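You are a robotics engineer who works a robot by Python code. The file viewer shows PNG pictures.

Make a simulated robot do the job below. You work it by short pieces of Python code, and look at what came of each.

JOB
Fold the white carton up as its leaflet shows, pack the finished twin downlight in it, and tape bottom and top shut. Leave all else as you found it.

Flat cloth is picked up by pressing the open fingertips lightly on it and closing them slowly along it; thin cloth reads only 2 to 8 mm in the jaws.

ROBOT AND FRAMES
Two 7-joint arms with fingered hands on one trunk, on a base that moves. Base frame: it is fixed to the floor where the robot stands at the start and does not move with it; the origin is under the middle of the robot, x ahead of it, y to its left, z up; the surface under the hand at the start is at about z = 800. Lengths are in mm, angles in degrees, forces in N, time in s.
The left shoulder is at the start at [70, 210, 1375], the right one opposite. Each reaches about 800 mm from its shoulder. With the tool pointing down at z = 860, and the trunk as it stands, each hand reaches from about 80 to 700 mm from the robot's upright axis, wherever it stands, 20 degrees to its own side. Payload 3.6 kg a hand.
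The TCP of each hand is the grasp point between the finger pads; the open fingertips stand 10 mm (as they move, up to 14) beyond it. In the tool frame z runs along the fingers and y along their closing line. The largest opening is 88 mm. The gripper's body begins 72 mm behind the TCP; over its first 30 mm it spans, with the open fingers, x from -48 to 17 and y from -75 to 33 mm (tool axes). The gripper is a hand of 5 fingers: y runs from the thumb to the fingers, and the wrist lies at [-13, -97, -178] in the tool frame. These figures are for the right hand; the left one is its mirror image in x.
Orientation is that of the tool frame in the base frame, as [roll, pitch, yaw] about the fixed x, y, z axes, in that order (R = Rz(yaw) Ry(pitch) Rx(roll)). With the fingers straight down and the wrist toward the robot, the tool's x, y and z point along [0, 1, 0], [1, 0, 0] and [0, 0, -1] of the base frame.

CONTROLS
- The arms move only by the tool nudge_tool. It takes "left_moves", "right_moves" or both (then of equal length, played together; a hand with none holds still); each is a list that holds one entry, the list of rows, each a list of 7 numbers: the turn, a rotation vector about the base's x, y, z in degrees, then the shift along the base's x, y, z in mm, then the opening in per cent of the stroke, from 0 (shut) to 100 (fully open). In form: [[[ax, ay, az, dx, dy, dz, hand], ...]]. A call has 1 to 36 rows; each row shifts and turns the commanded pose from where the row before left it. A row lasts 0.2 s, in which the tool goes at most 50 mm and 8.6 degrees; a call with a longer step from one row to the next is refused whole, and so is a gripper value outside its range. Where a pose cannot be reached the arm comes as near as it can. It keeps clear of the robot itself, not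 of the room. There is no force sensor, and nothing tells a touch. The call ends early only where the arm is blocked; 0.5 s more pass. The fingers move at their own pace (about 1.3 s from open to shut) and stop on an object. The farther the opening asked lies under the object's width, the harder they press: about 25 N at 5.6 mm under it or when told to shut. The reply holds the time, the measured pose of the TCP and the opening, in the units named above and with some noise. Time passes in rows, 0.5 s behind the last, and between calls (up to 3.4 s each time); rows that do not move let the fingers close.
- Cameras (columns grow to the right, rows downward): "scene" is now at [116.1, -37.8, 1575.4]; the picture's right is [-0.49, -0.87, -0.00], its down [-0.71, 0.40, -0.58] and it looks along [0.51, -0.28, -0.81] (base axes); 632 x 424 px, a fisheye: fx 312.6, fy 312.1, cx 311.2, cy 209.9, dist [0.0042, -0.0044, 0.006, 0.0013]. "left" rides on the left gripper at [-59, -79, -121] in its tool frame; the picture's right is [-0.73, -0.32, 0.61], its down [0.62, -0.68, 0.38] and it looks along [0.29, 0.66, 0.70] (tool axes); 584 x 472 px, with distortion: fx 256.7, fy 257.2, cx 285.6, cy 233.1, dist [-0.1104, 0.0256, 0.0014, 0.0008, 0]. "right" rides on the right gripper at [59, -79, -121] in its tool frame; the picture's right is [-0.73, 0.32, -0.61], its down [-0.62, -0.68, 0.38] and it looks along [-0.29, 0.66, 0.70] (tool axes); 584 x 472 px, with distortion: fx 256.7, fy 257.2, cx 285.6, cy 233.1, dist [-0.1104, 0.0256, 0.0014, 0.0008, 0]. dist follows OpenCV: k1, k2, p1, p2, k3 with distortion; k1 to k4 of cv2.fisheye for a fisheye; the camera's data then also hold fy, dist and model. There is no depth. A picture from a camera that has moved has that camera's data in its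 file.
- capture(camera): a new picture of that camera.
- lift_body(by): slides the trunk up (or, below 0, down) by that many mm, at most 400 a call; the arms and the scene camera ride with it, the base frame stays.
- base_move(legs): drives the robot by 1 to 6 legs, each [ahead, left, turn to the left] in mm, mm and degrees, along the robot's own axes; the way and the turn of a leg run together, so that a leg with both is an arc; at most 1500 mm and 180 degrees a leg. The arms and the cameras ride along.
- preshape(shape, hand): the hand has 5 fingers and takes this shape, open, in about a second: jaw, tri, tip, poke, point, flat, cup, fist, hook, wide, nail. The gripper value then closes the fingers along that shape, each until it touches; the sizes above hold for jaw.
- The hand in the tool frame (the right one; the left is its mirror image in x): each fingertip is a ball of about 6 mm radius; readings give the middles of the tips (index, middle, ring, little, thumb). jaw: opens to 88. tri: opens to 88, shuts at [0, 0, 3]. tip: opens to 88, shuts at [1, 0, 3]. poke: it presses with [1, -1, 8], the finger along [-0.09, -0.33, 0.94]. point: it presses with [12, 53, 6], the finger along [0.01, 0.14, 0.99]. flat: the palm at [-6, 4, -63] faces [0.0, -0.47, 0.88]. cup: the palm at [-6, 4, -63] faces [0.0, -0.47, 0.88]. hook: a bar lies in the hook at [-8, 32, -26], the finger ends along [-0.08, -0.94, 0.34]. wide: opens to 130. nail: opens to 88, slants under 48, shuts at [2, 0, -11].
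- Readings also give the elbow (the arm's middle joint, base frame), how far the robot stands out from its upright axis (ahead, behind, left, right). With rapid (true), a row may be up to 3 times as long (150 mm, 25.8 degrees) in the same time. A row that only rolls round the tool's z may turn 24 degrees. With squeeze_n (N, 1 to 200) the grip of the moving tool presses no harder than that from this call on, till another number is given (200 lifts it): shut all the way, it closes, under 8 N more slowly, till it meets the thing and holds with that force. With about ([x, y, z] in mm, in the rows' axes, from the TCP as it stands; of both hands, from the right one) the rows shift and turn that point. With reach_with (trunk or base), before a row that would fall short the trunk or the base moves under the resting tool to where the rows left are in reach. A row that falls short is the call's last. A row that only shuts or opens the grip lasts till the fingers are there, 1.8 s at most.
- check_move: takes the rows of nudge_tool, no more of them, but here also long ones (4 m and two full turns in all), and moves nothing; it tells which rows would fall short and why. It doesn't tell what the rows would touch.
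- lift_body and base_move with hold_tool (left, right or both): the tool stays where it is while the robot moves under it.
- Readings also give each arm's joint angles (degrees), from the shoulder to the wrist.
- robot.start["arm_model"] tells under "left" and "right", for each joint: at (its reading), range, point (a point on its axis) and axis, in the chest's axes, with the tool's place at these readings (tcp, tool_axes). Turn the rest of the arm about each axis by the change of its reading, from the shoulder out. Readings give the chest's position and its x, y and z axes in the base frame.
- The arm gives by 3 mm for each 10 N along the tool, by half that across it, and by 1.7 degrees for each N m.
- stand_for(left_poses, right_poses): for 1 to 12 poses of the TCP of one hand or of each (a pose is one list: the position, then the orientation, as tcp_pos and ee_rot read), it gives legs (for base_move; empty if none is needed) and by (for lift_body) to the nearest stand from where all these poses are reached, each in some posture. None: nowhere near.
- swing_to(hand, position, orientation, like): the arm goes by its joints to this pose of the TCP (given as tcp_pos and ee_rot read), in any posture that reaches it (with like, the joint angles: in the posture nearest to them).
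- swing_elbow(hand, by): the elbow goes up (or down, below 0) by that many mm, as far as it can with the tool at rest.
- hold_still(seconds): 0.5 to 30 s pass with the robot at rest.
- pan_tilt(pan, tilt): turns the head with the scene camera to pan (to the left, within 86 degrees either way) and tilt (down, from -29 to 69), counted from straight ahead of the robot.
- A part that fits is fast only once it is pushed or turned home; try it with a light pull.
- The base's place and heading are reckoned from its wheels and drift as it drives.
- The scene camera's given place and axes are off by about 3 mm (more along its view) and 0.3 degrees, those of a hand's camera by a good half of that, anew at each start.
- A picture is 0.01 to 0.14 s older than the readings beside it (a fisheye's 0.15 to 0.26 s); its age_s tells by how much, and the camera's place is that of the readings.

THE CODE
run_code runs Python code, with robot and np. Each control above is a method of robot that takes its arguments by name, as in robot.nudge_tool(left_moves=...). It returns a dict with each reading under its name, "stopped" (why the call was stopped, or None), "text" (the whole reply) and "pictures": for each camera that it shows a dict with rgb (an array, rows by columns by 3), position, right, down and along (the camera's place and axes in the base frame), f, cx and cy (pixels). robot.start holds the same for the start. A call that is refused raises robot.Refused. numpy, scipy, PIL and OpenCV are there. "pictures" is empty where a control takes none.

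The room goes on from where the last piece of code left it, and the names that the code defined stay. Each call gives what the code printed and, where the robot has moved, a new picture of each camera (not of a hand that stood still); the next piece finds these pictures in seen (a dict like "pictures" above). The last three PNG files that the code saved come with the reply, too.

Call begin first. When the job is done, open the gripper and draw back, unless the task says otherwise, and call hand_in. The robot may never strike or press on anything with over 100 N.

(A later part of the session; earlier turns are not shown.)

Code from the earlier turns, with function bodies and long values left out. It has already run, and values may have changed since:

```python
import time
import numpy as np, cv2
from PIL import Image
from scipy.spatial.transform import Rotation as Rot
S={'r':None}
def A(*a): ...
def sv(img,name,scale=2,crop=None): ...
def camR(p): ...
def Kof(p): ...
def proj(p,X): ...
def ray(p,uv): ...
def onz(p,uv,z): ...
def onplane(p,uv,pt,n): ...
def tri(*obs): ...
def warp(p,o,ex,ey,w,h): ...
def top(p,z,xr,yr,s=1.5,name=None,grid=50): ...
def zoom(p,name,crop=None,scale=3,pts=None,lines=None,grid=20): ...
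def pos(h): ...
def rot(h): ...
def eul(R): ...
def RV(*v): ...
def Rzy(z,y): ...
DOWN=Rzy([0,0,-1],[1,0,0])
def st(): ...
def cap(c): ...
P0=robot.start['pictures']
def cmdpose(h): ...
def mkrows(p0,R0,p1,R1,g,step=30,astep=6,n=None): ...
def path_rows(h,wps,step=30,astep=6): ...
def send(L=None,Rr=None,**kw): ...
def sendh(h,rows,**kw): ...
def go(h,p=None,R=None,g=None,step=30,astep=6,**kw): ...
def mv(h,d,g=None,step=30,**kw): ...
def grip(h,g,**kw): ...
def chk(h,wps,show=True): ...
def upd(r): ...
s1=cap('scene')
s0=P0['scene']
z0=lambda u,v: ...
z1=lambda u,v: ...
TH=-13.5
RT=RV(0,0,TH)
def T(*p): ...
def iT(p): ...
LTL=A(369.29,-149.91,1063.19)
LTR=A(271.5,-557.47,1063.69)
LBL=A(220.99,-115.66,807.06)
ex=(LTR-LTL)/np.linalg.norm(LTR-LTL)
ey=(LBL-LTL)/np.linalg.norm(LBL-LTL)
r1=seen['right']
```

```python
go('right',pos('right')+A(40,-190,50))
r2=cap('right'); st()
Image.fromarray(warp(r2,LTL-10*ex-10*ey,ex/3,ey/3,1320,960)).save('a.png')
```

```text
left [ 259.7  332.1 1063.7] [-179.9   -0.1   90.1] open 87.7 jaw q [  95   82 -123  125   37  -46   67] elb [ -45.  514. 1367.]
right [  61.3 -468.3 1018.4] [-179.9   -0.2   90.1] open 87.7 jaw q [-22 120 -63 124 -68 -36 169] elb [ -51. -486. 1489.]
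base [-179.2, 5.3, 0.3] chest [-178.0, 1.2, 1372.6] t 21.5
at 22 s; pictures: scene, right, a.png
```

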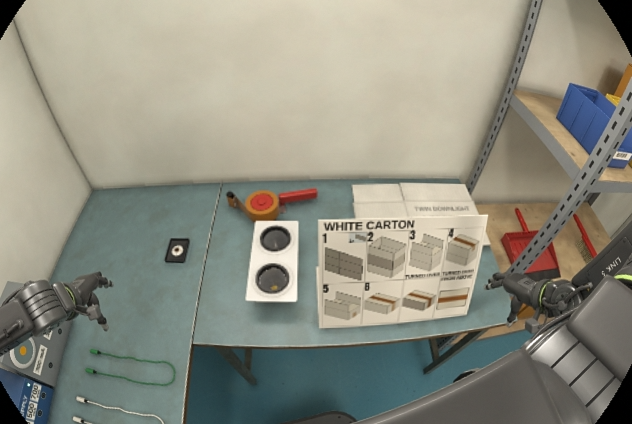

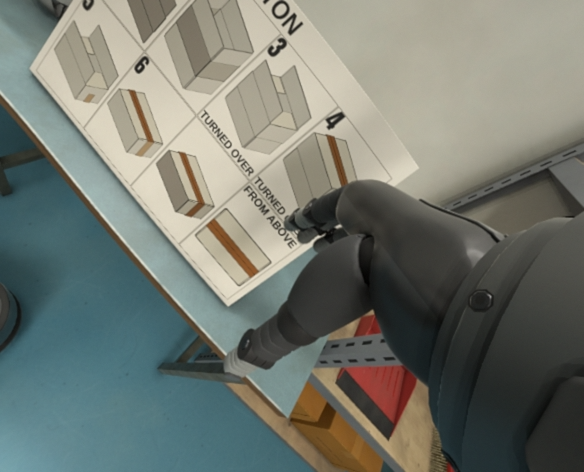

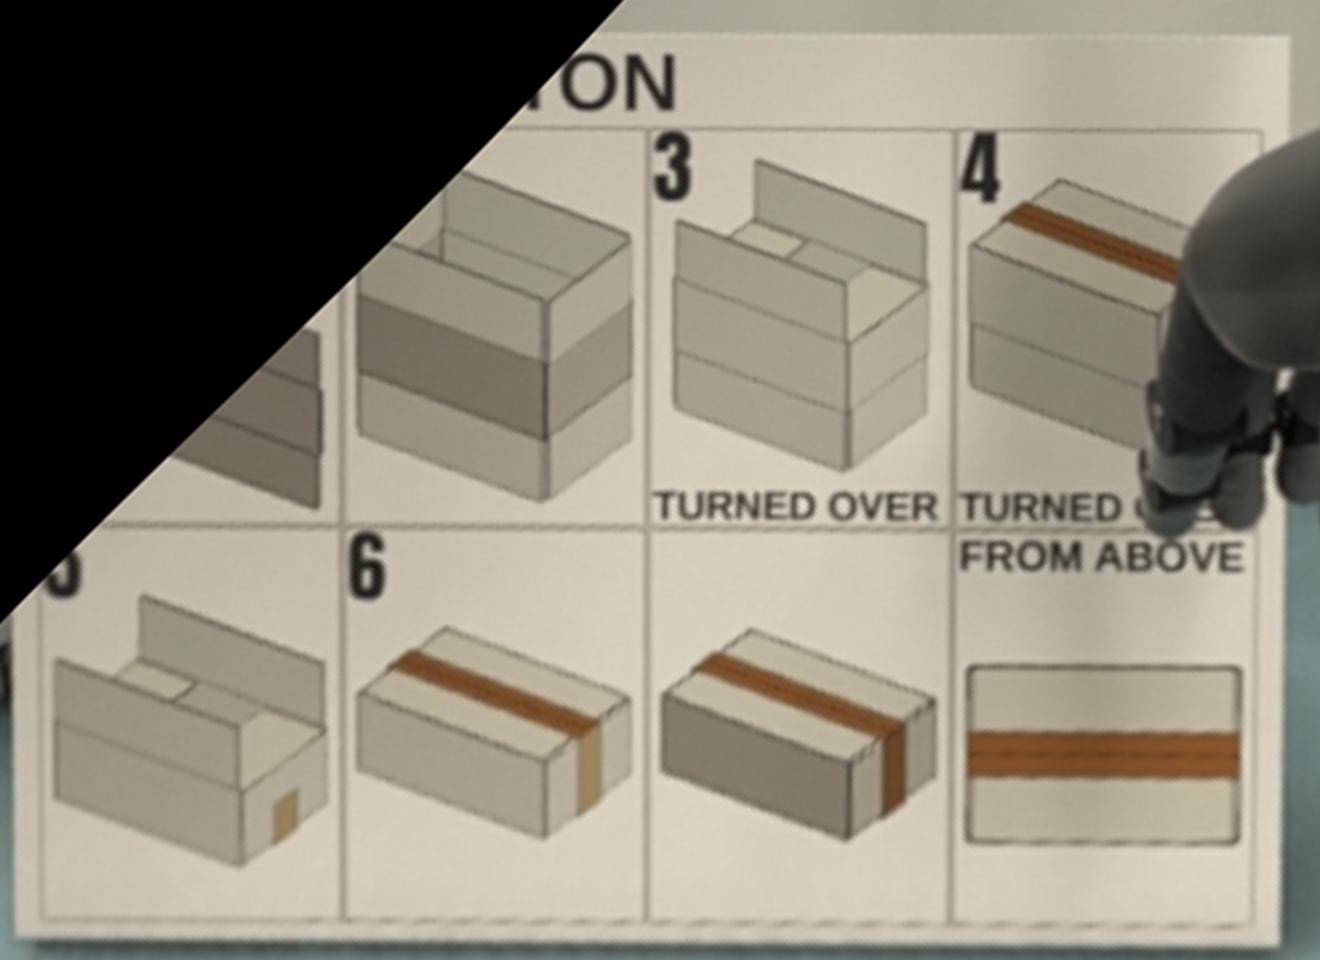

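```python
h3=r'''
from scipy.optimize import least_squares
AM=robot.start['arm_model']
def _rot(ax,deg):
    a=np.radians(deg);K=np.array([[0,-ax[2],ax[1]],[ax[2],0,-ax[0]],[-ax[1],ax[0],0]])
    return np.eye(3)+np.sin(a)*K+(1-np.cos(a))*K@K
MOD={}
for h in AM:
    m=AM[h];ax=np.array(m['axis'],float);ax/=np.linalg.norm(ax,axis=1)[:,None]
    Rt=np.array(m['tool_axes'],float).T;u,s,vt=np.linalg.svd(Rt)
    MOD[h]=dict(at=np.array(m['at']),rng=np.array(m['range']),pt=np.array(m['point'],float),ax=ax,tcp=np.array(m['tcp'],float),Rt=u@vt)
def fk_c(h,q,jac=False):
    m=MOD[h];R=np.eye(3);t=np.zeros(3);pts=[];axs=[]
    for i in range(7):
        pts.append(R@m['pt'][i]+t);axs.append(R@m['ax'][i])
        Ri=_rot(m['ax'][i],q[i]-m['at'][i]);ti=m['pt'][i]-Ri@m['pt'][i]
        t=R@ti+t;R=R@Ri
    p=R@m['tcp']+t;Rt=R@m['Rt'];pts=np.array(pts);axs=np.array(axs)
    if jac: return p,Rt,pts,axs
    return p,Rt,pts
def chest():
    return np.array(S['r']['chest position'],float),np.array(S['r']['chest axes'],float).T
def mkchest(x,y,hd,z=1374): return A(x,y,z),RV(0,0,hd)
def fk(h,q,ch=None):
    c,C=ch or chest();p,R,pts=fk_c(h,q);return c+C@p,C@R,c+pts@C.T
def qof(h): return np.array(S['r'][h+'_joint angles'],float)
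def ik(h,p,R,q0,ch=None,it=80,marg=2,center=0.0):
    c,C=ch or chest();pc=C.T@(np.asarray(p,float)-c);Rc=C.T@R;q=np.array(q0,float);rg=MOD[h]['rng']
    lo=rg[:,0]+marg;hi=rg[:,1]-marg;mid=rg.mean(1);half=(rg[:,1]-rg[:,0])/2
    q=np.clip(q,lo,hi)
    for k in range(it):
        pp,RR,pts,axs=fk_c(h,q,True)
        e=np.r_[pc-pp,200*Rot.from_matrix(Rc@RR.T).as_rotvec()]
        J=np.vstack([np.cross(axs,pp-pts).T,200*axs.T])
        w=np.ones(7)
        for rep in range(3):
            Jw=J*w;Ji=Jw.T@np.linalg.inv(Jw@Jw.T+25*np.eye(6))
            dq=np.degrees(Ji@e)
            if center and k<it-15:
                x=(q-mid)/half;g=-center*x**5*w
                dq=dq+(np.eye(7)-np.linalg.pinv(Jw)@Jw)@g
            dq*=w
            bad=((q<=lo+1e-6)&(dq<0))|((q>=hi-1e-6)&(dq>0))
            if not bad.any(): break
            w[bad]=0
        mx=np.abs(dq).max()
        if mx>15: dq*=15/mx
        q=np.clip(q+dq,lo,hi)
        if np.linalg.norm(e)<0.05 and (not center or mx<0.02): break
    pp,RR,pts=fk_c(h,q)
    err=np.linalg.norm(np.r_[pc-pp,200*Rot.from_matrix(Rc@RR.T).as_rotvec()])
    return q,err
def margin(h,q):
    rg=MOD[h]['rng'];return np.minimum(q-rg[:,0],rg[:,1]-q).min()
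def iks(h,p,R,ch=None,n=14,seed=0,show=True):
    rs=np.random.RandomState(seed);rg=MOD[h]['rng'];out=[]
    for i in range(n):
        q0=rg[:,0]+(rg[:,1]-rg[:,0])*(0.15+0.7*rs.rand(7))
        q,e=ik(h,p,R,q0,ch,center=20)
        if e<1 and not any(np.abs(q-o).max()<12 for o in out): out.append(q)
    out.sort(key=lambda q:-margin(h,q))
    if show:
        for q in out: print(np.round(q).astype(int),'m',round(margin(h,q)),'elbT',np.round(iT(fk(h,q,ch)[2][3])),'wristT',np.round(iT(fk(h,q,ch)[2][5])))
    return out
def topT(p,z,xr,yr,s=1.5,name=None,grid=50):
    w=int((yr[1]-yr[0])*s);h=int((xr[1]-xr[0])*s)
    im=warp(p,T(xr[1],yr[1],z),T(0,-1/s,0),T(-1/s,0,0),w,h).copy()
    if grid:
        ov=im.copy()
        for x in range(int(np.ceil(xr[0]/grid))*grid,int(xr[1])+1,grid):
            v=int(round((xr[1]-x)*s));cv2.line(ov,(0,v),(w,v),(255,255,0),1);cv2.putText(im,str(x),(2,v-2),0,0.45,(255,0,0),1);cv2.putText(ov,str(x),(2,v-2),0,0.45,(255,0,0),1)
        for y in range(int(np.ceil(yr[0]/grid))*grid,int(yr[1])+1,grid):
            u=int(round((yr[1]-y)*s));cv2.line(ov,(u,0),(u,h),(255,255,0),1);cv2.putText(im,str(y),(u+2,12),0,0.45,(255,0,0),1);cv2.putText(ov,str(y),(u+2,12),0,0.45,(255,0,0),1)
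        im=cv2.addWeighted(im,0.7,ov,0.3,0)
    if name: Image.fromarray(im).save(name)
    return im
'''
open('h3.py','w').write(h3); exec(h3)
for h in('left','right'):
    p,R,pts=fk(h,qof(h));print(h,p-pos(h),Rot.from_matrix(R@rot(h).T).as_rotvec(degrees=True));print(pts)
topT(s1,800,(50,900),(-900,950),0.85,'a.png')
t=time.time();iks('right',T(400,-100,1000),RT@DOWN,mkchest(0,0,TH));print(time.time()-t)
```

```text
left [-3.38  0.89 -1.17] [-0.05  0.03  0.01]
[[-110.57  145.68 1372.66]
 [-110.66  213.58 1372.58]
 [ -98.78  304.88 1373.48]
 [ -45.62  514.7  1361.97]
 [  32.16  475.3  1317.98]
 [ 159.84  345.28 1240.61]
 [ 192.83  345.38 1196.55]]
right [-1.69  0.04 -0.02] [-0.2  -0.09 -0.03]
[[-110.23 -139.12 1372.97]
 [-110.15 -207.02 1373.05]
 [ -93.39 -286.94 1415.43]
 [ -50.04 -486.3  1488.48]
 [ -41.38 -503.76 1392.9 ]
 [ -37.24 -481.02 1196.19]
 [  -4.14 -480.97 1152.31]]
[  79   37 -122  126 -160   76  -68] m 4 elbT [ 320. -373. 1311.] wristT [ 303. -113. 1178.]
[-13 -11 -14 126 -18 -79   4] m 2 elbT [  30. -142. 1076.] wristT [ 303. -113. 1178.]
[  70   41 -112  126   18  -79  104] m 2 elbT [ 299. -387. 1278.] wristT [ 303. -113. 1178.]
0.9927294254302979
at 22 s; pictures: a.png
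```

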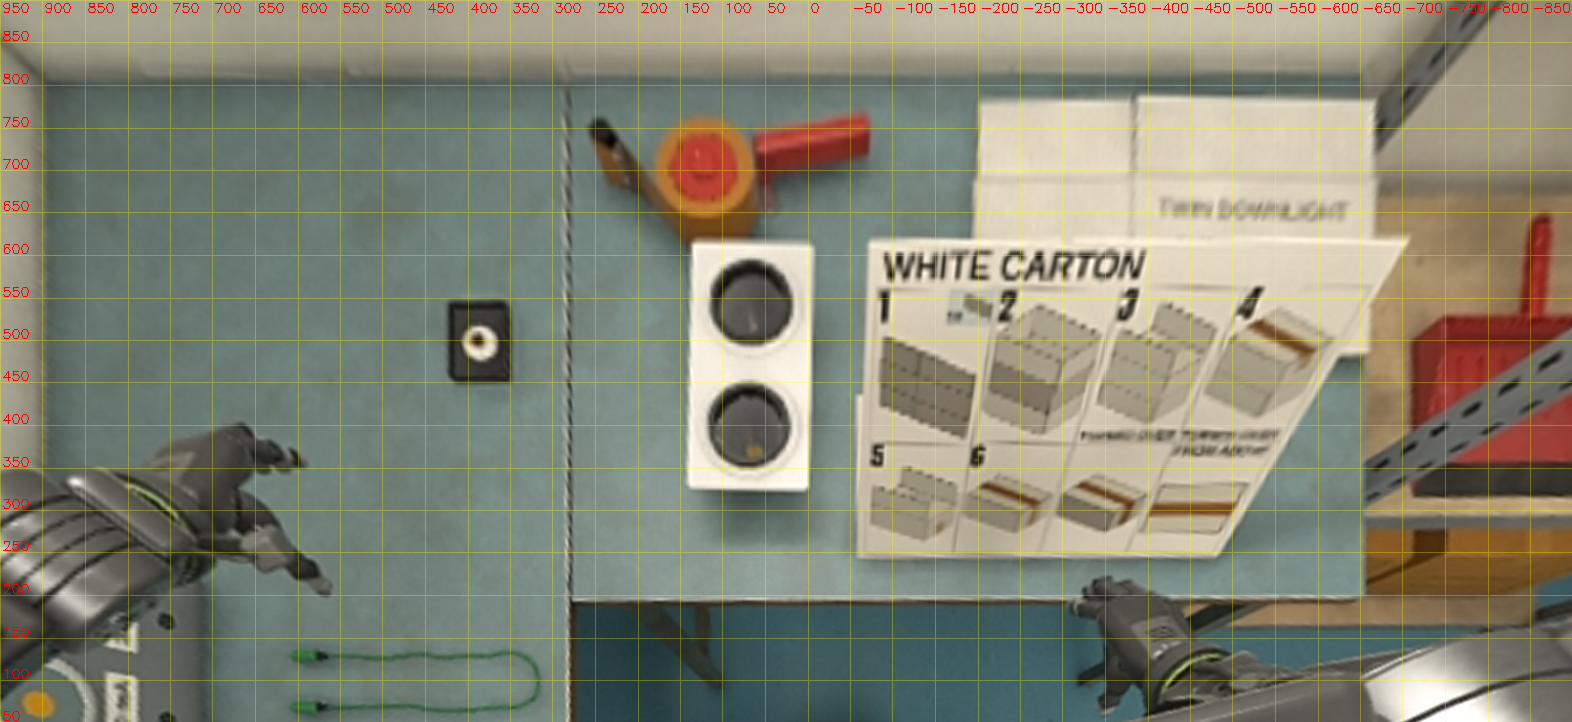

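```python
ch=mkchest(0,0,0)
for h in('right','left'):
  for q in [(0,0,0,2,0,0,0),(0,0,0,90,0,0,0),(0,0,0,90,0,0,90),(0,0,0,90,0,40,0),(0,0,0,90,60,40,0),(30,30,-30,90,0,0,0),(30,30,-30,90,0,0,60)]:
    p,R,pts=fk(h,np.array(q,float),ch);print(h,q,'tcp',np.round(p),'x',R[:,0],'y',R[:,1],'z',R[:,2],'elb',np.round(pts[3]),'wr',np.round(pts[5]))
```

```text
right (0, 0, 0, 2, 0, 0, 0) tcp [  57. -197.  575.] x [-0.  1. -0.] y [ 0.82 -0.   -0.57] z [-0.57 -0.   -0.82] elb [  97. -209. 1068.] wr [  79. -209.  776.]
right (0, 0, 0, 90, 0, 0, 0) tcp [ 589. -196. 1010.] x [-0.  1. -0.] y [0.6 0.  0.8] z [ 0.8 -0.  -0.6] elb [  97. -209. 1068.] wr [ 389. -209. 1039.]
right (0, 0, 0, 90, 0, 0, 90) tcp [ 589. -179. 1052.] x [-0.  0.  1.] y [ 0.6 -0.8  0. ] z [0.8 0.6 0. ] elb [  97. -209. 1068.] wr [ 389. -209. 1039.]
right (0, 0, 0, 90, 0, 40, 0) tcp [ 561. -196. 1146.] x [-0.  1. -0.] y [-0.05  0.    1.  ] z [1.   0.   0.05] elb [  97. -209. 1068.] wr [ 389. -209. 1039.]
right (0, 0, 0, 90, 60, 40, 0) tcp [ 561. -294. 1104.] x [-0.    0.5   0.87] y [-0.05 -0.86  0.5 ] z [ 1.   -0.05  0.03] elb [  97. -209. 1068.] wr [ 389. -209. 1039.]
right (30, 30, -30, 90, 0, 0, 0) tcp [ 679. -156. 1206.] x [-0.22  0.75 -0.63] y [0.18 0.66 0.73] z [ 0.96  0.04 -0.28] elb [ 226. -349. 1151.] wr [ 494. -238. 1193.]
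right (30, 30, -30, 90, 0, 0, 60) tcp [ 664. -129. 1213.] x [-0.48  0.81  0.33] y [ 0.5  -0.06  0.86] z [ 0.72  0.59 -0.38] elb [ 226. -349. 1151.] wr [ 494. -238. 1193.]
left (0, 0, 0, 2, 0, 0, 0) tcp [ 57. 198. 574.] x [ 0.  1. -0.] y [ 0.82 -0.   -0.57] z [-0.57 -0.   -0.82] elb [  97.  212. 1067.] wr [ 79. 211. 775.]
left (0, 0, 0, 90, 0, 0, 0) tcp [ 589.  199. 1009.] x [ 0.  1. -0.] y [0.6 0.  0.8] z [ 0.8 -0.  -0.6] elb [  97.  212. 1067.] wr [ 388.  212. 1039.]
left (0, 0, 0, 90, 0, 0, 90) tcp [ 589.  182. 1052.] x [ 0. -0. -1.] y [ 0.6  0.8 -0. ] z [ 0.8 -0.6  0. ] elb [  97.  212. 1067.] wr [ 388.  212. 1039.]
left (0, 0, 0, 90, 0, 40, 0) tcp [ 561.  199. 1145.] x [ 0.  1. -0.] y [-0.05  0.    1.  ] z [ 1.   -0.    0.05] elb [  97.  212. 1067.] wr [ 388.  212. 1039.]
left (0, 0, 0, 90, 60, 40, 0) tcp [ 561.  297. 1103.] x [ 0.    0.5  -0.87] y [-0.05  0.87  0.5 ] z [1.   0.05 0.03] elb [  97.  212. 1067.] wr [ 388.  212. 1039.]
left (30, 30, -30, 90, 0, 0, 0) tcp [ 679.  160. 1206.] x [0.22 0.75 0.62] y [ 0.18 -0.66  0.73] z [ 0.96 -0.05 -0.28] elb [ 226.  353. 1150.] wr [ 494.  241. 1192.]
left (30, 30, -30, 90, 0, 0, 60) tcp [ 664.  132. 1213.] x [ 0.48  0.81 -0.34] y [0.5  0.06 0.86] z [ 0.72 -0.59 -0.38] elb [ 226.  353. 1150.] wr [ 494.  241. 1192.]
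at 22 s; pictures: none, as the robot has not moved
```

```python
NAT=Rzy([0.8,0,-0.6],[0.6,0,0.8])
chk('right',[(A(150,-380,1100),RV(0,-25,0)@DOWN),(A(260,-250,1170),NAT)])
go('right',A(150,-380,1100),RV(0,-25,0)@DOWN); go('right',A(260,-250,1170),NAT)
go('left',A(300,230,1150),NAT)
st()
```

```text
right hand would fall short: row 2 (row 2: joint 4 at its end (1 is at the shoulder); short by 104.0 mm and 16.0 degrees; another posture of the arm reaches the last pose; with reach_with the robot looks for a place from which the rows are in reach)
right fingertips at the last pose, as now bent (base frame): [[291.0, -247.0, 1208.0], [292.0, -261.0, 1208.0], [290.0, -275.0, 1210.0], [276.0, -288.0, 1218.0], [231.0, -252.0, 1129.0]]
right pos err [ 0.4 -2.2 -2.7]
right pos err [-67.7 -81.9 -45.1]
right rot err [-0.11 17.23  0.08]
left [ 300.3  231.3 1149.1] [127.    0.   90.1] open 87.7 jaw q [  71   69 -116  135  -44  -77  114] elb [  11.  487. 1316.]
right [ 192.8 -332.6 1126.1] [144.1   0.   90.2] open 87.7 jaw q [-12 108 -49 144 -51 -63 136] elb [ -74. -507. 1442.]
base [-179.2, 5.3, 0.3] chest [-177.8, 1.6, 1371.0] t 27.2
at 27 s; pictures: scene, right, left
```

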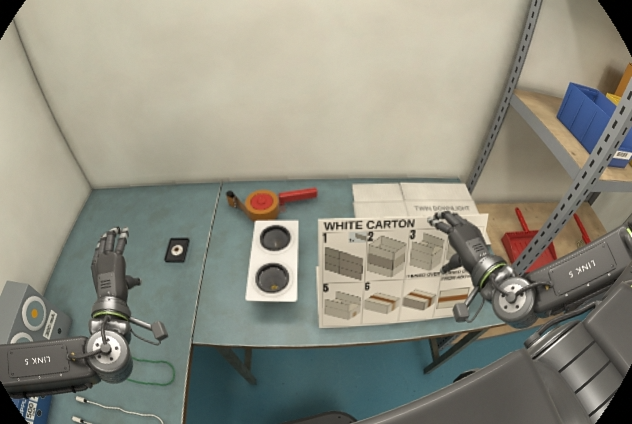

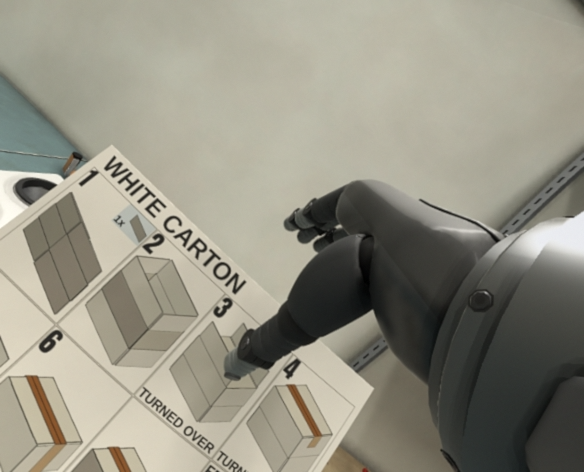

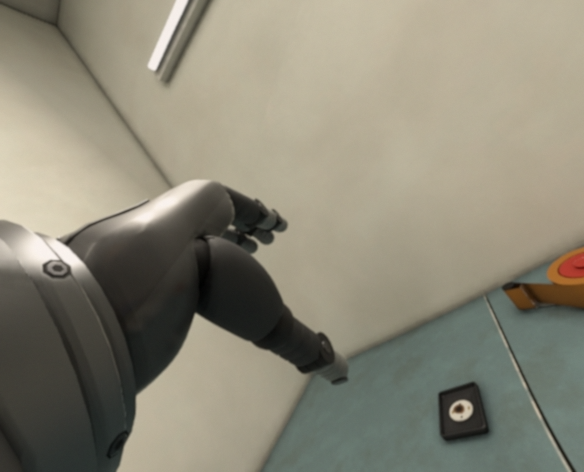

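```python
h4=r'''
def short(r): return any('fall short' in k for k in r)
def shorttxt(r): return '; '.join(k+': '+str(v) for k,v in r.items() if 'fall short' in k)
def sendh(h,rows,check=True,**kw):
    if check and len(rows)<=36 and any(np.abs(r[:6]).max()>0 for r in np.array(rows)):
        ck={k:v for k,v in kw.items() if k=='about'}
        r=robot.check_move(**{h+'_moves':[rows]},**ck)
        if short(r): raise RuntimeError('NOT MOVED '+shorttxt(r))
    return send(L=rows,**kw) if h=='left' else send(Rr=rows,**kw)
def st():
    r=S['r']
    for h in('left','right'):
        R=RT.T@rot(h)
        print(h,'T',iT(pos(h)).round(1),'z',R[:,2],'y',R[:,1],'open',r[h+'_opening'],r[h+'_shape'],'q',np.round(r[h+'_joint angles']).astype(int),'elbT',np.round(iT(r[h+'_elbow'])))
    b=r['robot x, y, heading']
    print('baseT',iT([b[0],b[1],0])[:2],'hd',round(b[2]-TH,1),'chest z',r['chest position'][2],'t',r['clock'])
'''
open('h4.py','w').write(h4); exec(h4)
upd(robot.swing_elbow(hand='right',by=-200)); st()
upd(robot.swing_elbow(hand='left',by=-150)); st()
for q in [(25,15,-10,110,0,-20,0),(35,20,-20,100,0,-20,10),(40,20,-20,95,0,-30,10)]:
    p,R,pts=fk('right',np.array(q,float));print(q,iT(p),R[:,2],R[:,1],iT(pts[3]),iT(pts[5]))
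```

```text
left T [ 237.6  295.1 1149. ] z [ 0.78  0.19 -0.6 ] y [0.59 0.14 0.8 ] open 87.7 jaw q [  68   69 -113  134  -44  -77  114] elbT [-101.  479. 1315.]
right T [ 264.7 -278.  1126.4] z [ 0.57  0.14 -0.81] y [0.79 0.19 0.59] open 87.7 jaw q [ 106  118 -146  144  -33  -34   94] elbT [-110. -528. 1314.]
baseT [-175.49  -36.68] hd 13.8 chest z 1372.4 t 29.8
left T [ 237.2  293.6 1150.5] z [ 0.78  0.19 -0.6 ] y [0.59 0.14 0.8 ] open 87.7 jaw q [ -9  51 -23 134 -44 -47  81] elbT [-215.  405. 1168.]
right T [ 264.3 -278.3 1126.1] z [ 0.57  0.14 -0.81] y [0.79 0.19 0.59] open 87.7 jaw q [ 106  118 -146  144  -33  -34   94] elbT [-110. -528. 1314.]
baseT [-175.49  -36.68] hd 13.8 chest z 1370.5 t 31.9
(25, 15, -10, 110, 0, -20, 0) [ 491.92  -62.89 1329.26] [ 0.97 -0.02 -0.23] [0.22 0.31 0.93] [ 105.49 -263.64 1113.69] [ 312.24 -145.33 1283.64]
(35, 20, -20, 100, 0, -20, 10) [ 523.01  -21.99 1324.75] [ 0.95  0.07 -0.3 ] [0.26 0.34 0.9 ] [ 147.25 -275.17 1148.16] [ 349.11 -122.04 1294.53]
(40, 20, -20, 95, 0, -30, 10) [ 558.53  -46.36 1314.69] [ 0.9  -0.05 -0.43] [0.43 0.32 0.85] [ 165.42 -270.77 1165.57] [ 371.63 -125.3  1313.7 ]
at 32 s; pictures: scene
```

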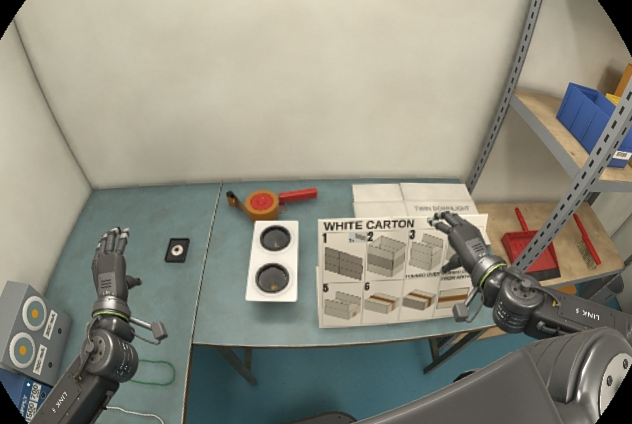

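```python
upd(robot.base_move(legs=[[-150,-30,0]]))
qn=np.array((10,20,-15,110,0,-30,10.))
p,R,pts=fk('right',qn);print(iT(p),R)
upd(robot.swing_to(hand='right',position=list(p),orientation=list(eul(R)),like=list(qn)))
st()
```

```text
[ 312.24 -131.2  1132.42] [[-0.19  0.62  0.76]
 [ 0.96  0.28  0.01]
 [-0.21  0.73 -0.65]]
left T [  99.9  229.5 1149.5] z [ 0.78  0.19 -0.6 ] y [0.58 0.14 0.8 ] open 87.7 jaw q [ -9  51 -23 135 -44 -47  81] elbT [-356.  340. 1169.]
right T [ 312.7 -133.1 1132.8] z [ 0.73  0.19 -0.65] y [0.54 0.42 0.73] open 87.7 jaw q [ 15  33 -28 111 -15 -32  39] elbT [ -65. -424. 1125.]
baseT [-315.61 -104.98] hd 13.4 chest z 1372.2 t 38.0
at 38 s; pictures: scene, right, left
```

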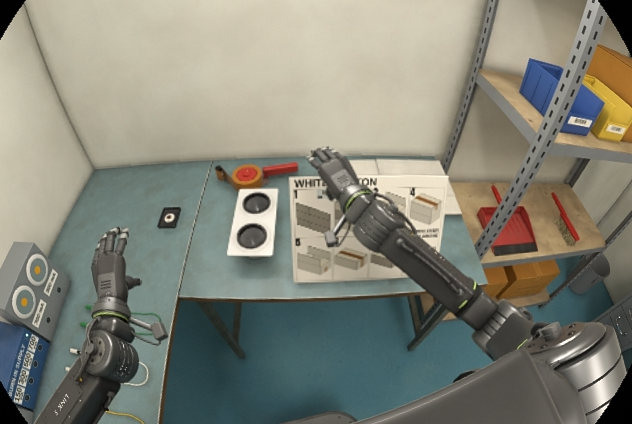

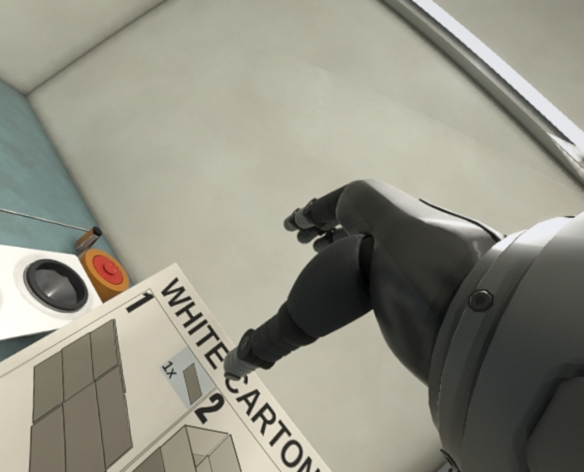

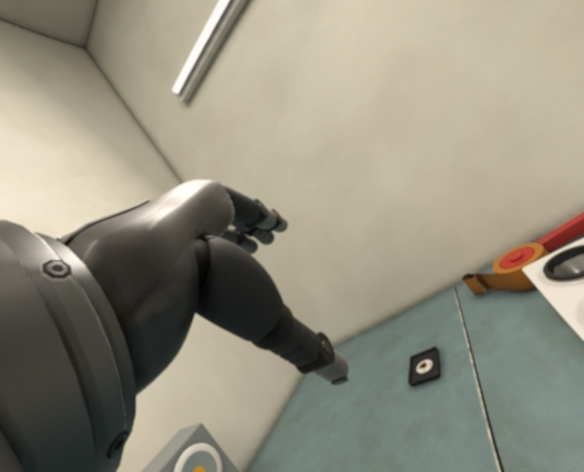

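```python
def baseT():
    b=S['r']['robot x, y, heading'];t=iT([b[0],b[1],0]);return A(t[0],t[1],b[2]-TH)
def base_to(x,y,hd=0,**kw):
    b=baseT();legs=[]
    if abs(hd-b[2])>0.4: legs.append([0,0,float(hd-b[2])])
    d=RV(0,0,-hd)@A(x-b[0],y-b[1],0)
    if np.linalg.norm(d)>2: legs.append([float(d[0]),float(d[1]),0])
    if legs: return upd(robot.base_move(legs=legs,**kw))
mv('right',T(-30,-40,110)); mv('left',T(60,0,50))
base_to(-315,-105,0); st()
base_to(-40,-10,0)
upd(robot.pan_tilt(pan=0,tilt=55)); s2=cap('scene'); st()
```

```text
left T [ 224.6  108.9 1199.6] z [ 0.8 -0.  -0.6] y [0.6 0.  0.8] open 87.7 jaw q [ 10  47 -28 131 -27 -51  68] elbT [-181.  321. 1161.]
right T [ 250.1 -309.9 1243.6] z [ 0.76  0.02 -0.65] y [0.62 0.28 0.73] open 87.7 jaw q [ 20  48 -23 128   3 -47  37] elbT [-147. -533. 1180.]
baseT [-313.62 -104.71] hd -0.1 chest z 1372.4 t 42.0
left T [ 499.3  199.7 1200. ] z [ 0.8  -0.01 -0.6 ] y [ 0.6 -0.   0.8] open 87.7 jaw q [ 10  47 -28 131 -27 -51  68] elbT [  97.  415. 1162.]
right T [ 522.7 -218.5 1242.6] z [ 0.76  0.01 -0.65] y [0.62 0.28 0.73] open 87.7 jaw q [ 20  48 -23 128   3 -47  37] elbT [ 130. -442. 1178.]
baseT [-42.06 -12.87] hd -0.2 chest z 1371.3 t 46.2
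at 46 s; pictures: scene, right, left
```

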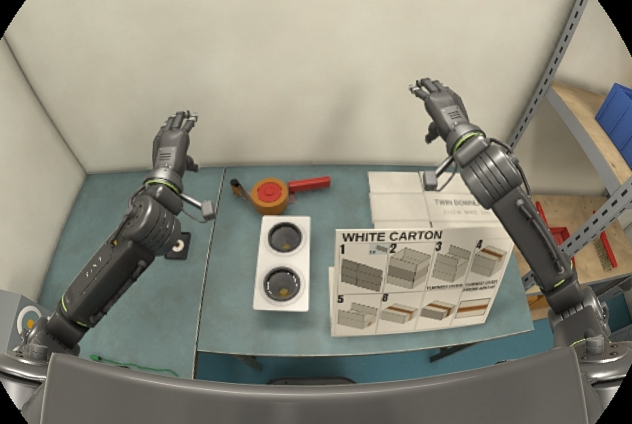

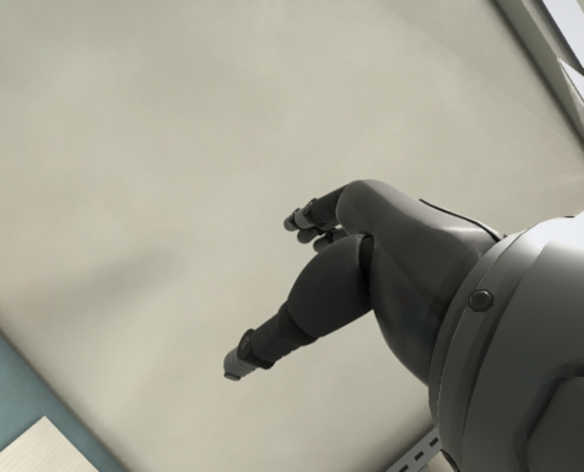

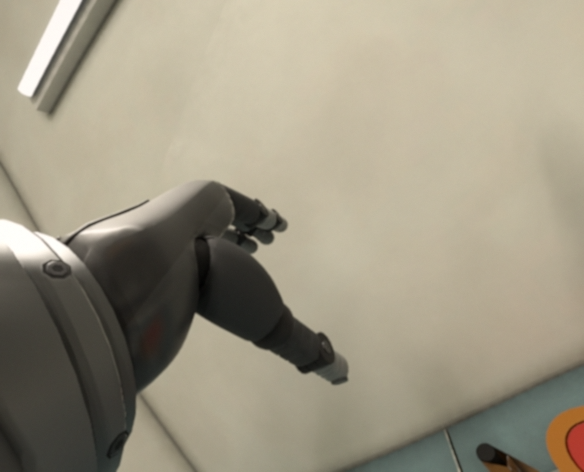

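```python
def TR(z,y): return RT@Rzy(z,y)
def goT(h,p=None,R=None,**kw): return go(h,None if p is None else T(*p),R,**kw)
RL=TR([0.2,-0.1,-1],[1,-0.35,0.2])
goT('left',(620,230,1020),RL)
goT('left',(660,250,930),RL)
l1=cap('left'); st()
zoom(l1,'a.png',(250,20,584,330),4.3)
```

```text
left T [658.9 250.  932.3] z [ 0.2  -0.1  -0.98] y [ 0.92 -0.32  0.22] open 87.7 jaw q [ 53  24 -59  30  97 -24 -43] elbT [ 271.  301. 1212.]
right T [ 522.5 -218.4 1242.7] z [ 0.76  0.01 -0.65] y [0.62 0.28 0.73] open 87.7 jaw q [ 20  48 -23 129   3 -47  37] elbT [ 128. -444. 1182.]
baseT [-42.06 -12.87] hd -0.2 chest z 1373.8 t 51.2
at 51 s; pictures: scene, left, a.png
```

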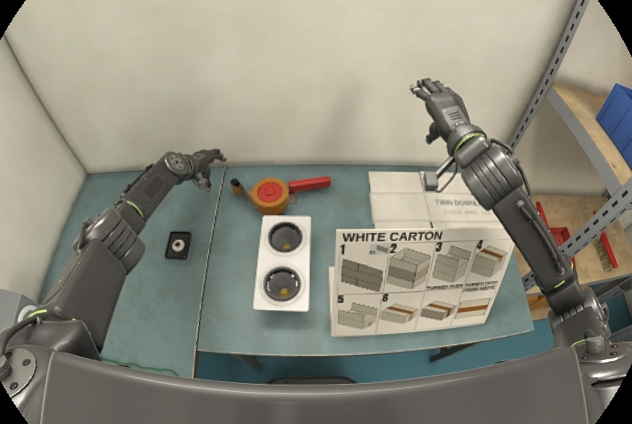

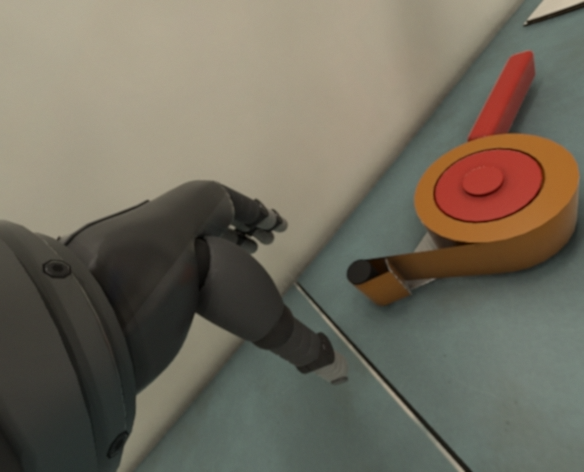

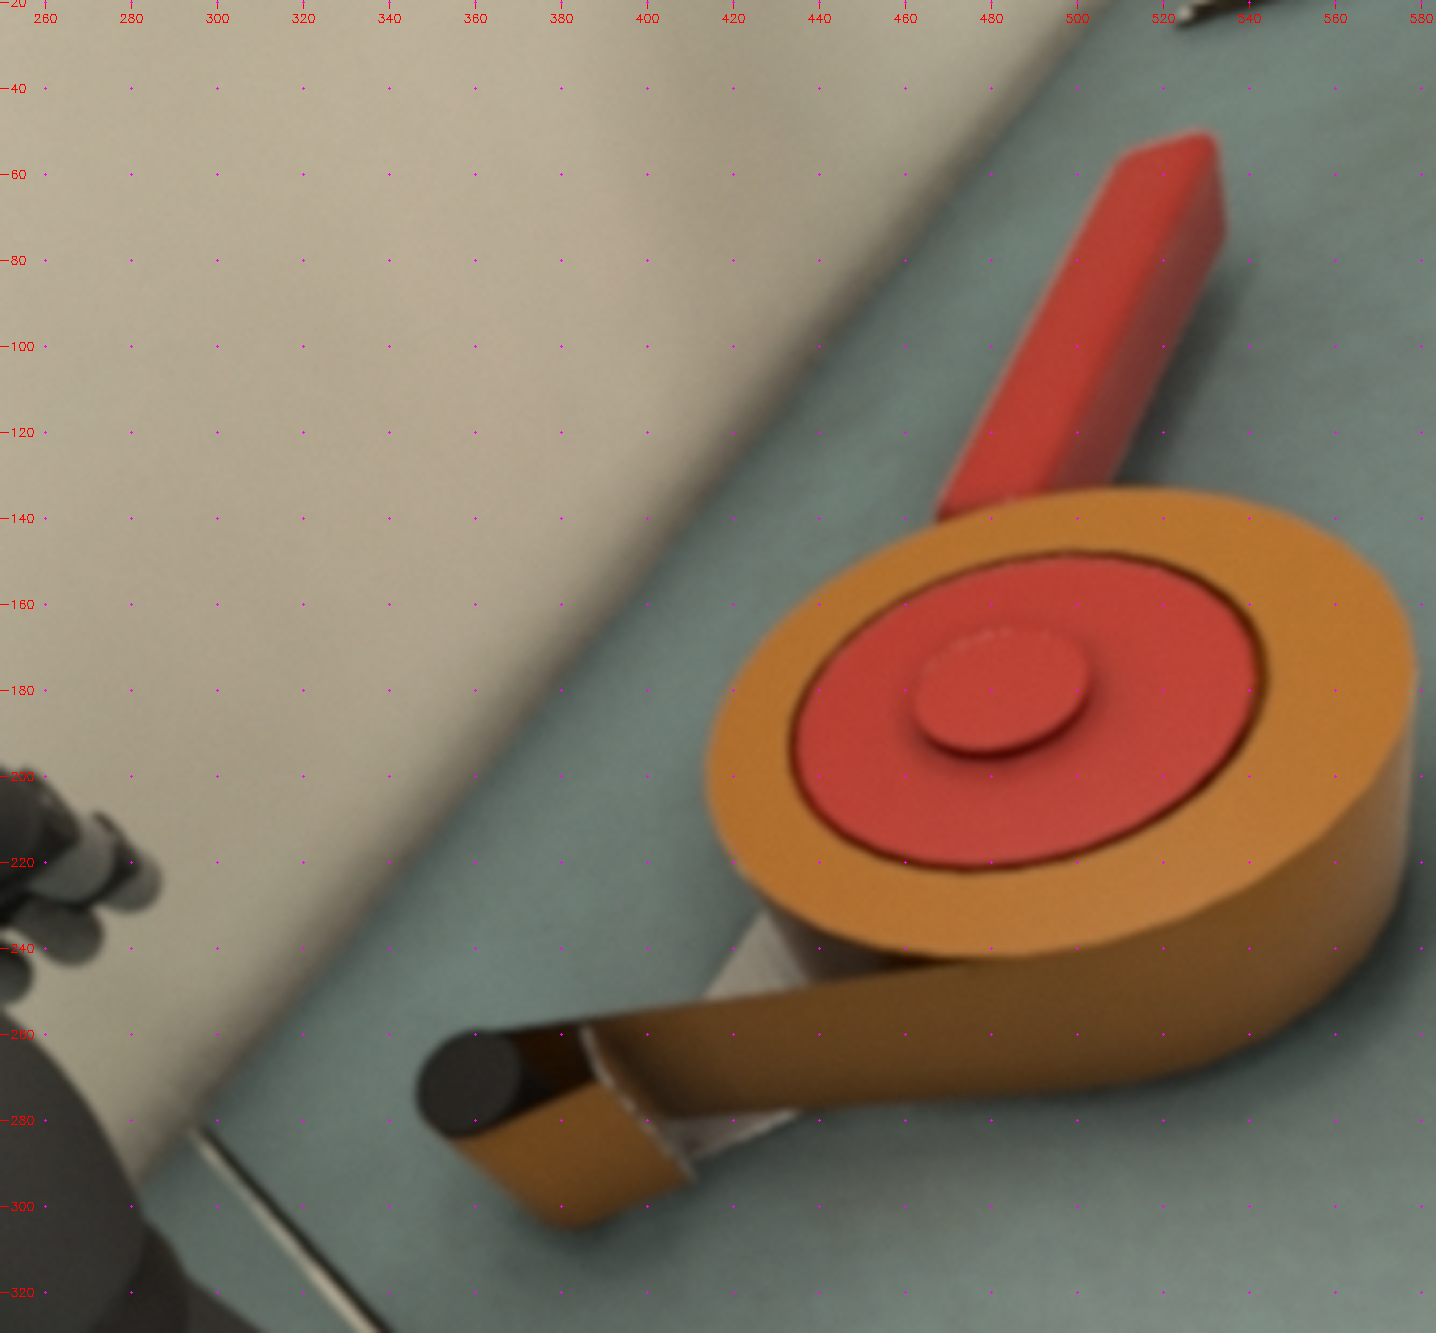

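```python
CAMT={'left':A(-59,-79,-121),'right':A(59,-79,-121)}
goT('left',(600,230,1000),RL)
base_to(30,-10,0)
RL2=TR([-0.15,0.0,-1],[1,-0.6,0])
chk('left',[(T(690,170,920),RL2)])
goT('left',(690,170,960),RL2)
goT('left',(700,170,920),RL2)
l2=cap('left'); st(); print(iT(l2['position']))
zoom(l2,'a.png',(250,60,584,400),4)
topT(l2,858,(560,800),(-80,290),4,'b.png',grid=20)
```

```text
every row is in reach
left fingertips at the last pose, as now bent (base frame): [[743.0, -34.0, 910.0], [754.0, -25.0, 907.0], [764.0, -15.0, 909.0], [774.0, -5.0, 924.0], [678.0, 39.0, 923.0]]
left pos err [ 0.28 -1.23 -2.8 ]
Traceback (most recent call last):
  File "code17", line 8, in <module>
    goT('left',(700,170,920),RL2)
    ~~~^^^^^^^^^^^^^^^^^^^^^^^^^^
  File "code16", line 3, in goT
    def goT(h,p=None,R=None,**kw): return go(h,None if p is None else T(*p),R,**kw)
                                          ~~^^^^^^^^^^^^^^^^^^^^^^^^^^^^^^^^^^^^^^^
RuntimeError: NOT MOVED left hand would fall short: row 2 (row 2: the arm is stretched; short by 11.0 mm and 0.0 degrees; the last pose is in reach with the trunk moved by -50.0 mm; with reach_with the robot looks for a place from which the rows are in reach)
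at 56 s; pictures: scene, right, left
```

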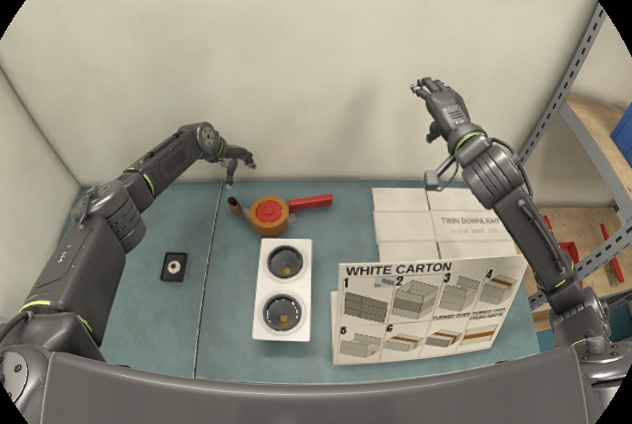

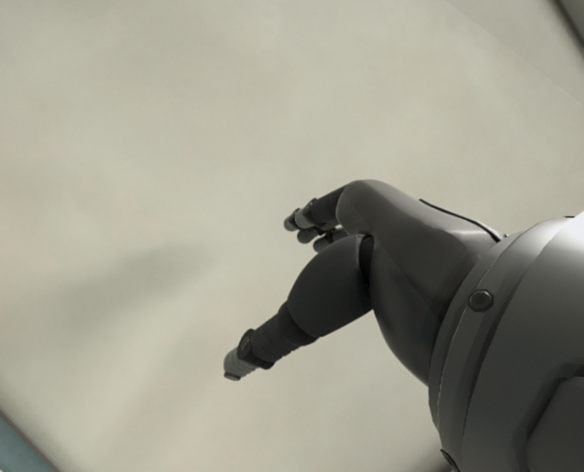

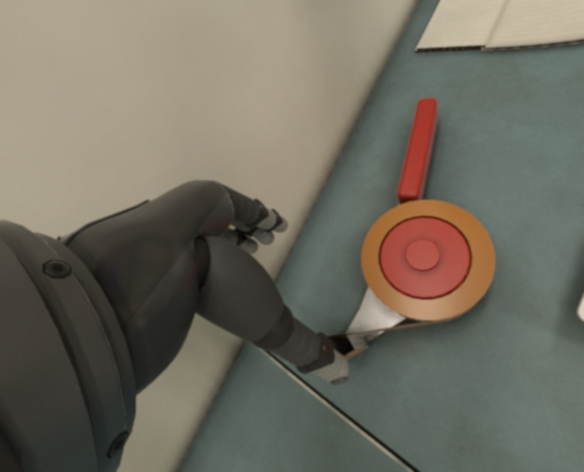

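```python
l2=cap('left'); print(iT(l2['position']))
upd(robot.lift_body(by=-50))
goT('left',(690,290,910),RL2)
l3=cap('left'); st(); print(iT(l3['position']))
zoom(l3,'a.png',(280,40,560,320),4.5)
topT(l3,858,(580,800),(-80,290),4,'b.png',grid=20)
topT(l2,858,(580,800),(-80,290),4,'c.png',grid=20)
```

```text
[ 613.6   160.89 1093.6 ]
left T [689.9 291.3 909.1] z [-0.15  0.   -0.99] y [ 0.84 -0.52 -0.13] open 87.7 jaw q [ 63  24 -66  20  96 -52 -48] elbT [ 366.  299. 1203.]
right T [ 595.  -216.  1192.3] z [ 0.76  0.01 -0.65] y [0.62 0.28 0.73] open 87.7 jaw q [ 20  48 -23 129   3 -47  37] elbT [ 201. -441. 1129.]
baseT [32.3  -8.19] hd -0.4 chest z 1321.5 t 59.3
[ 611.73  282.61 1045.2 ]
at 59 s; pictures: scene, right, left, a.png, b.png, c.png
```

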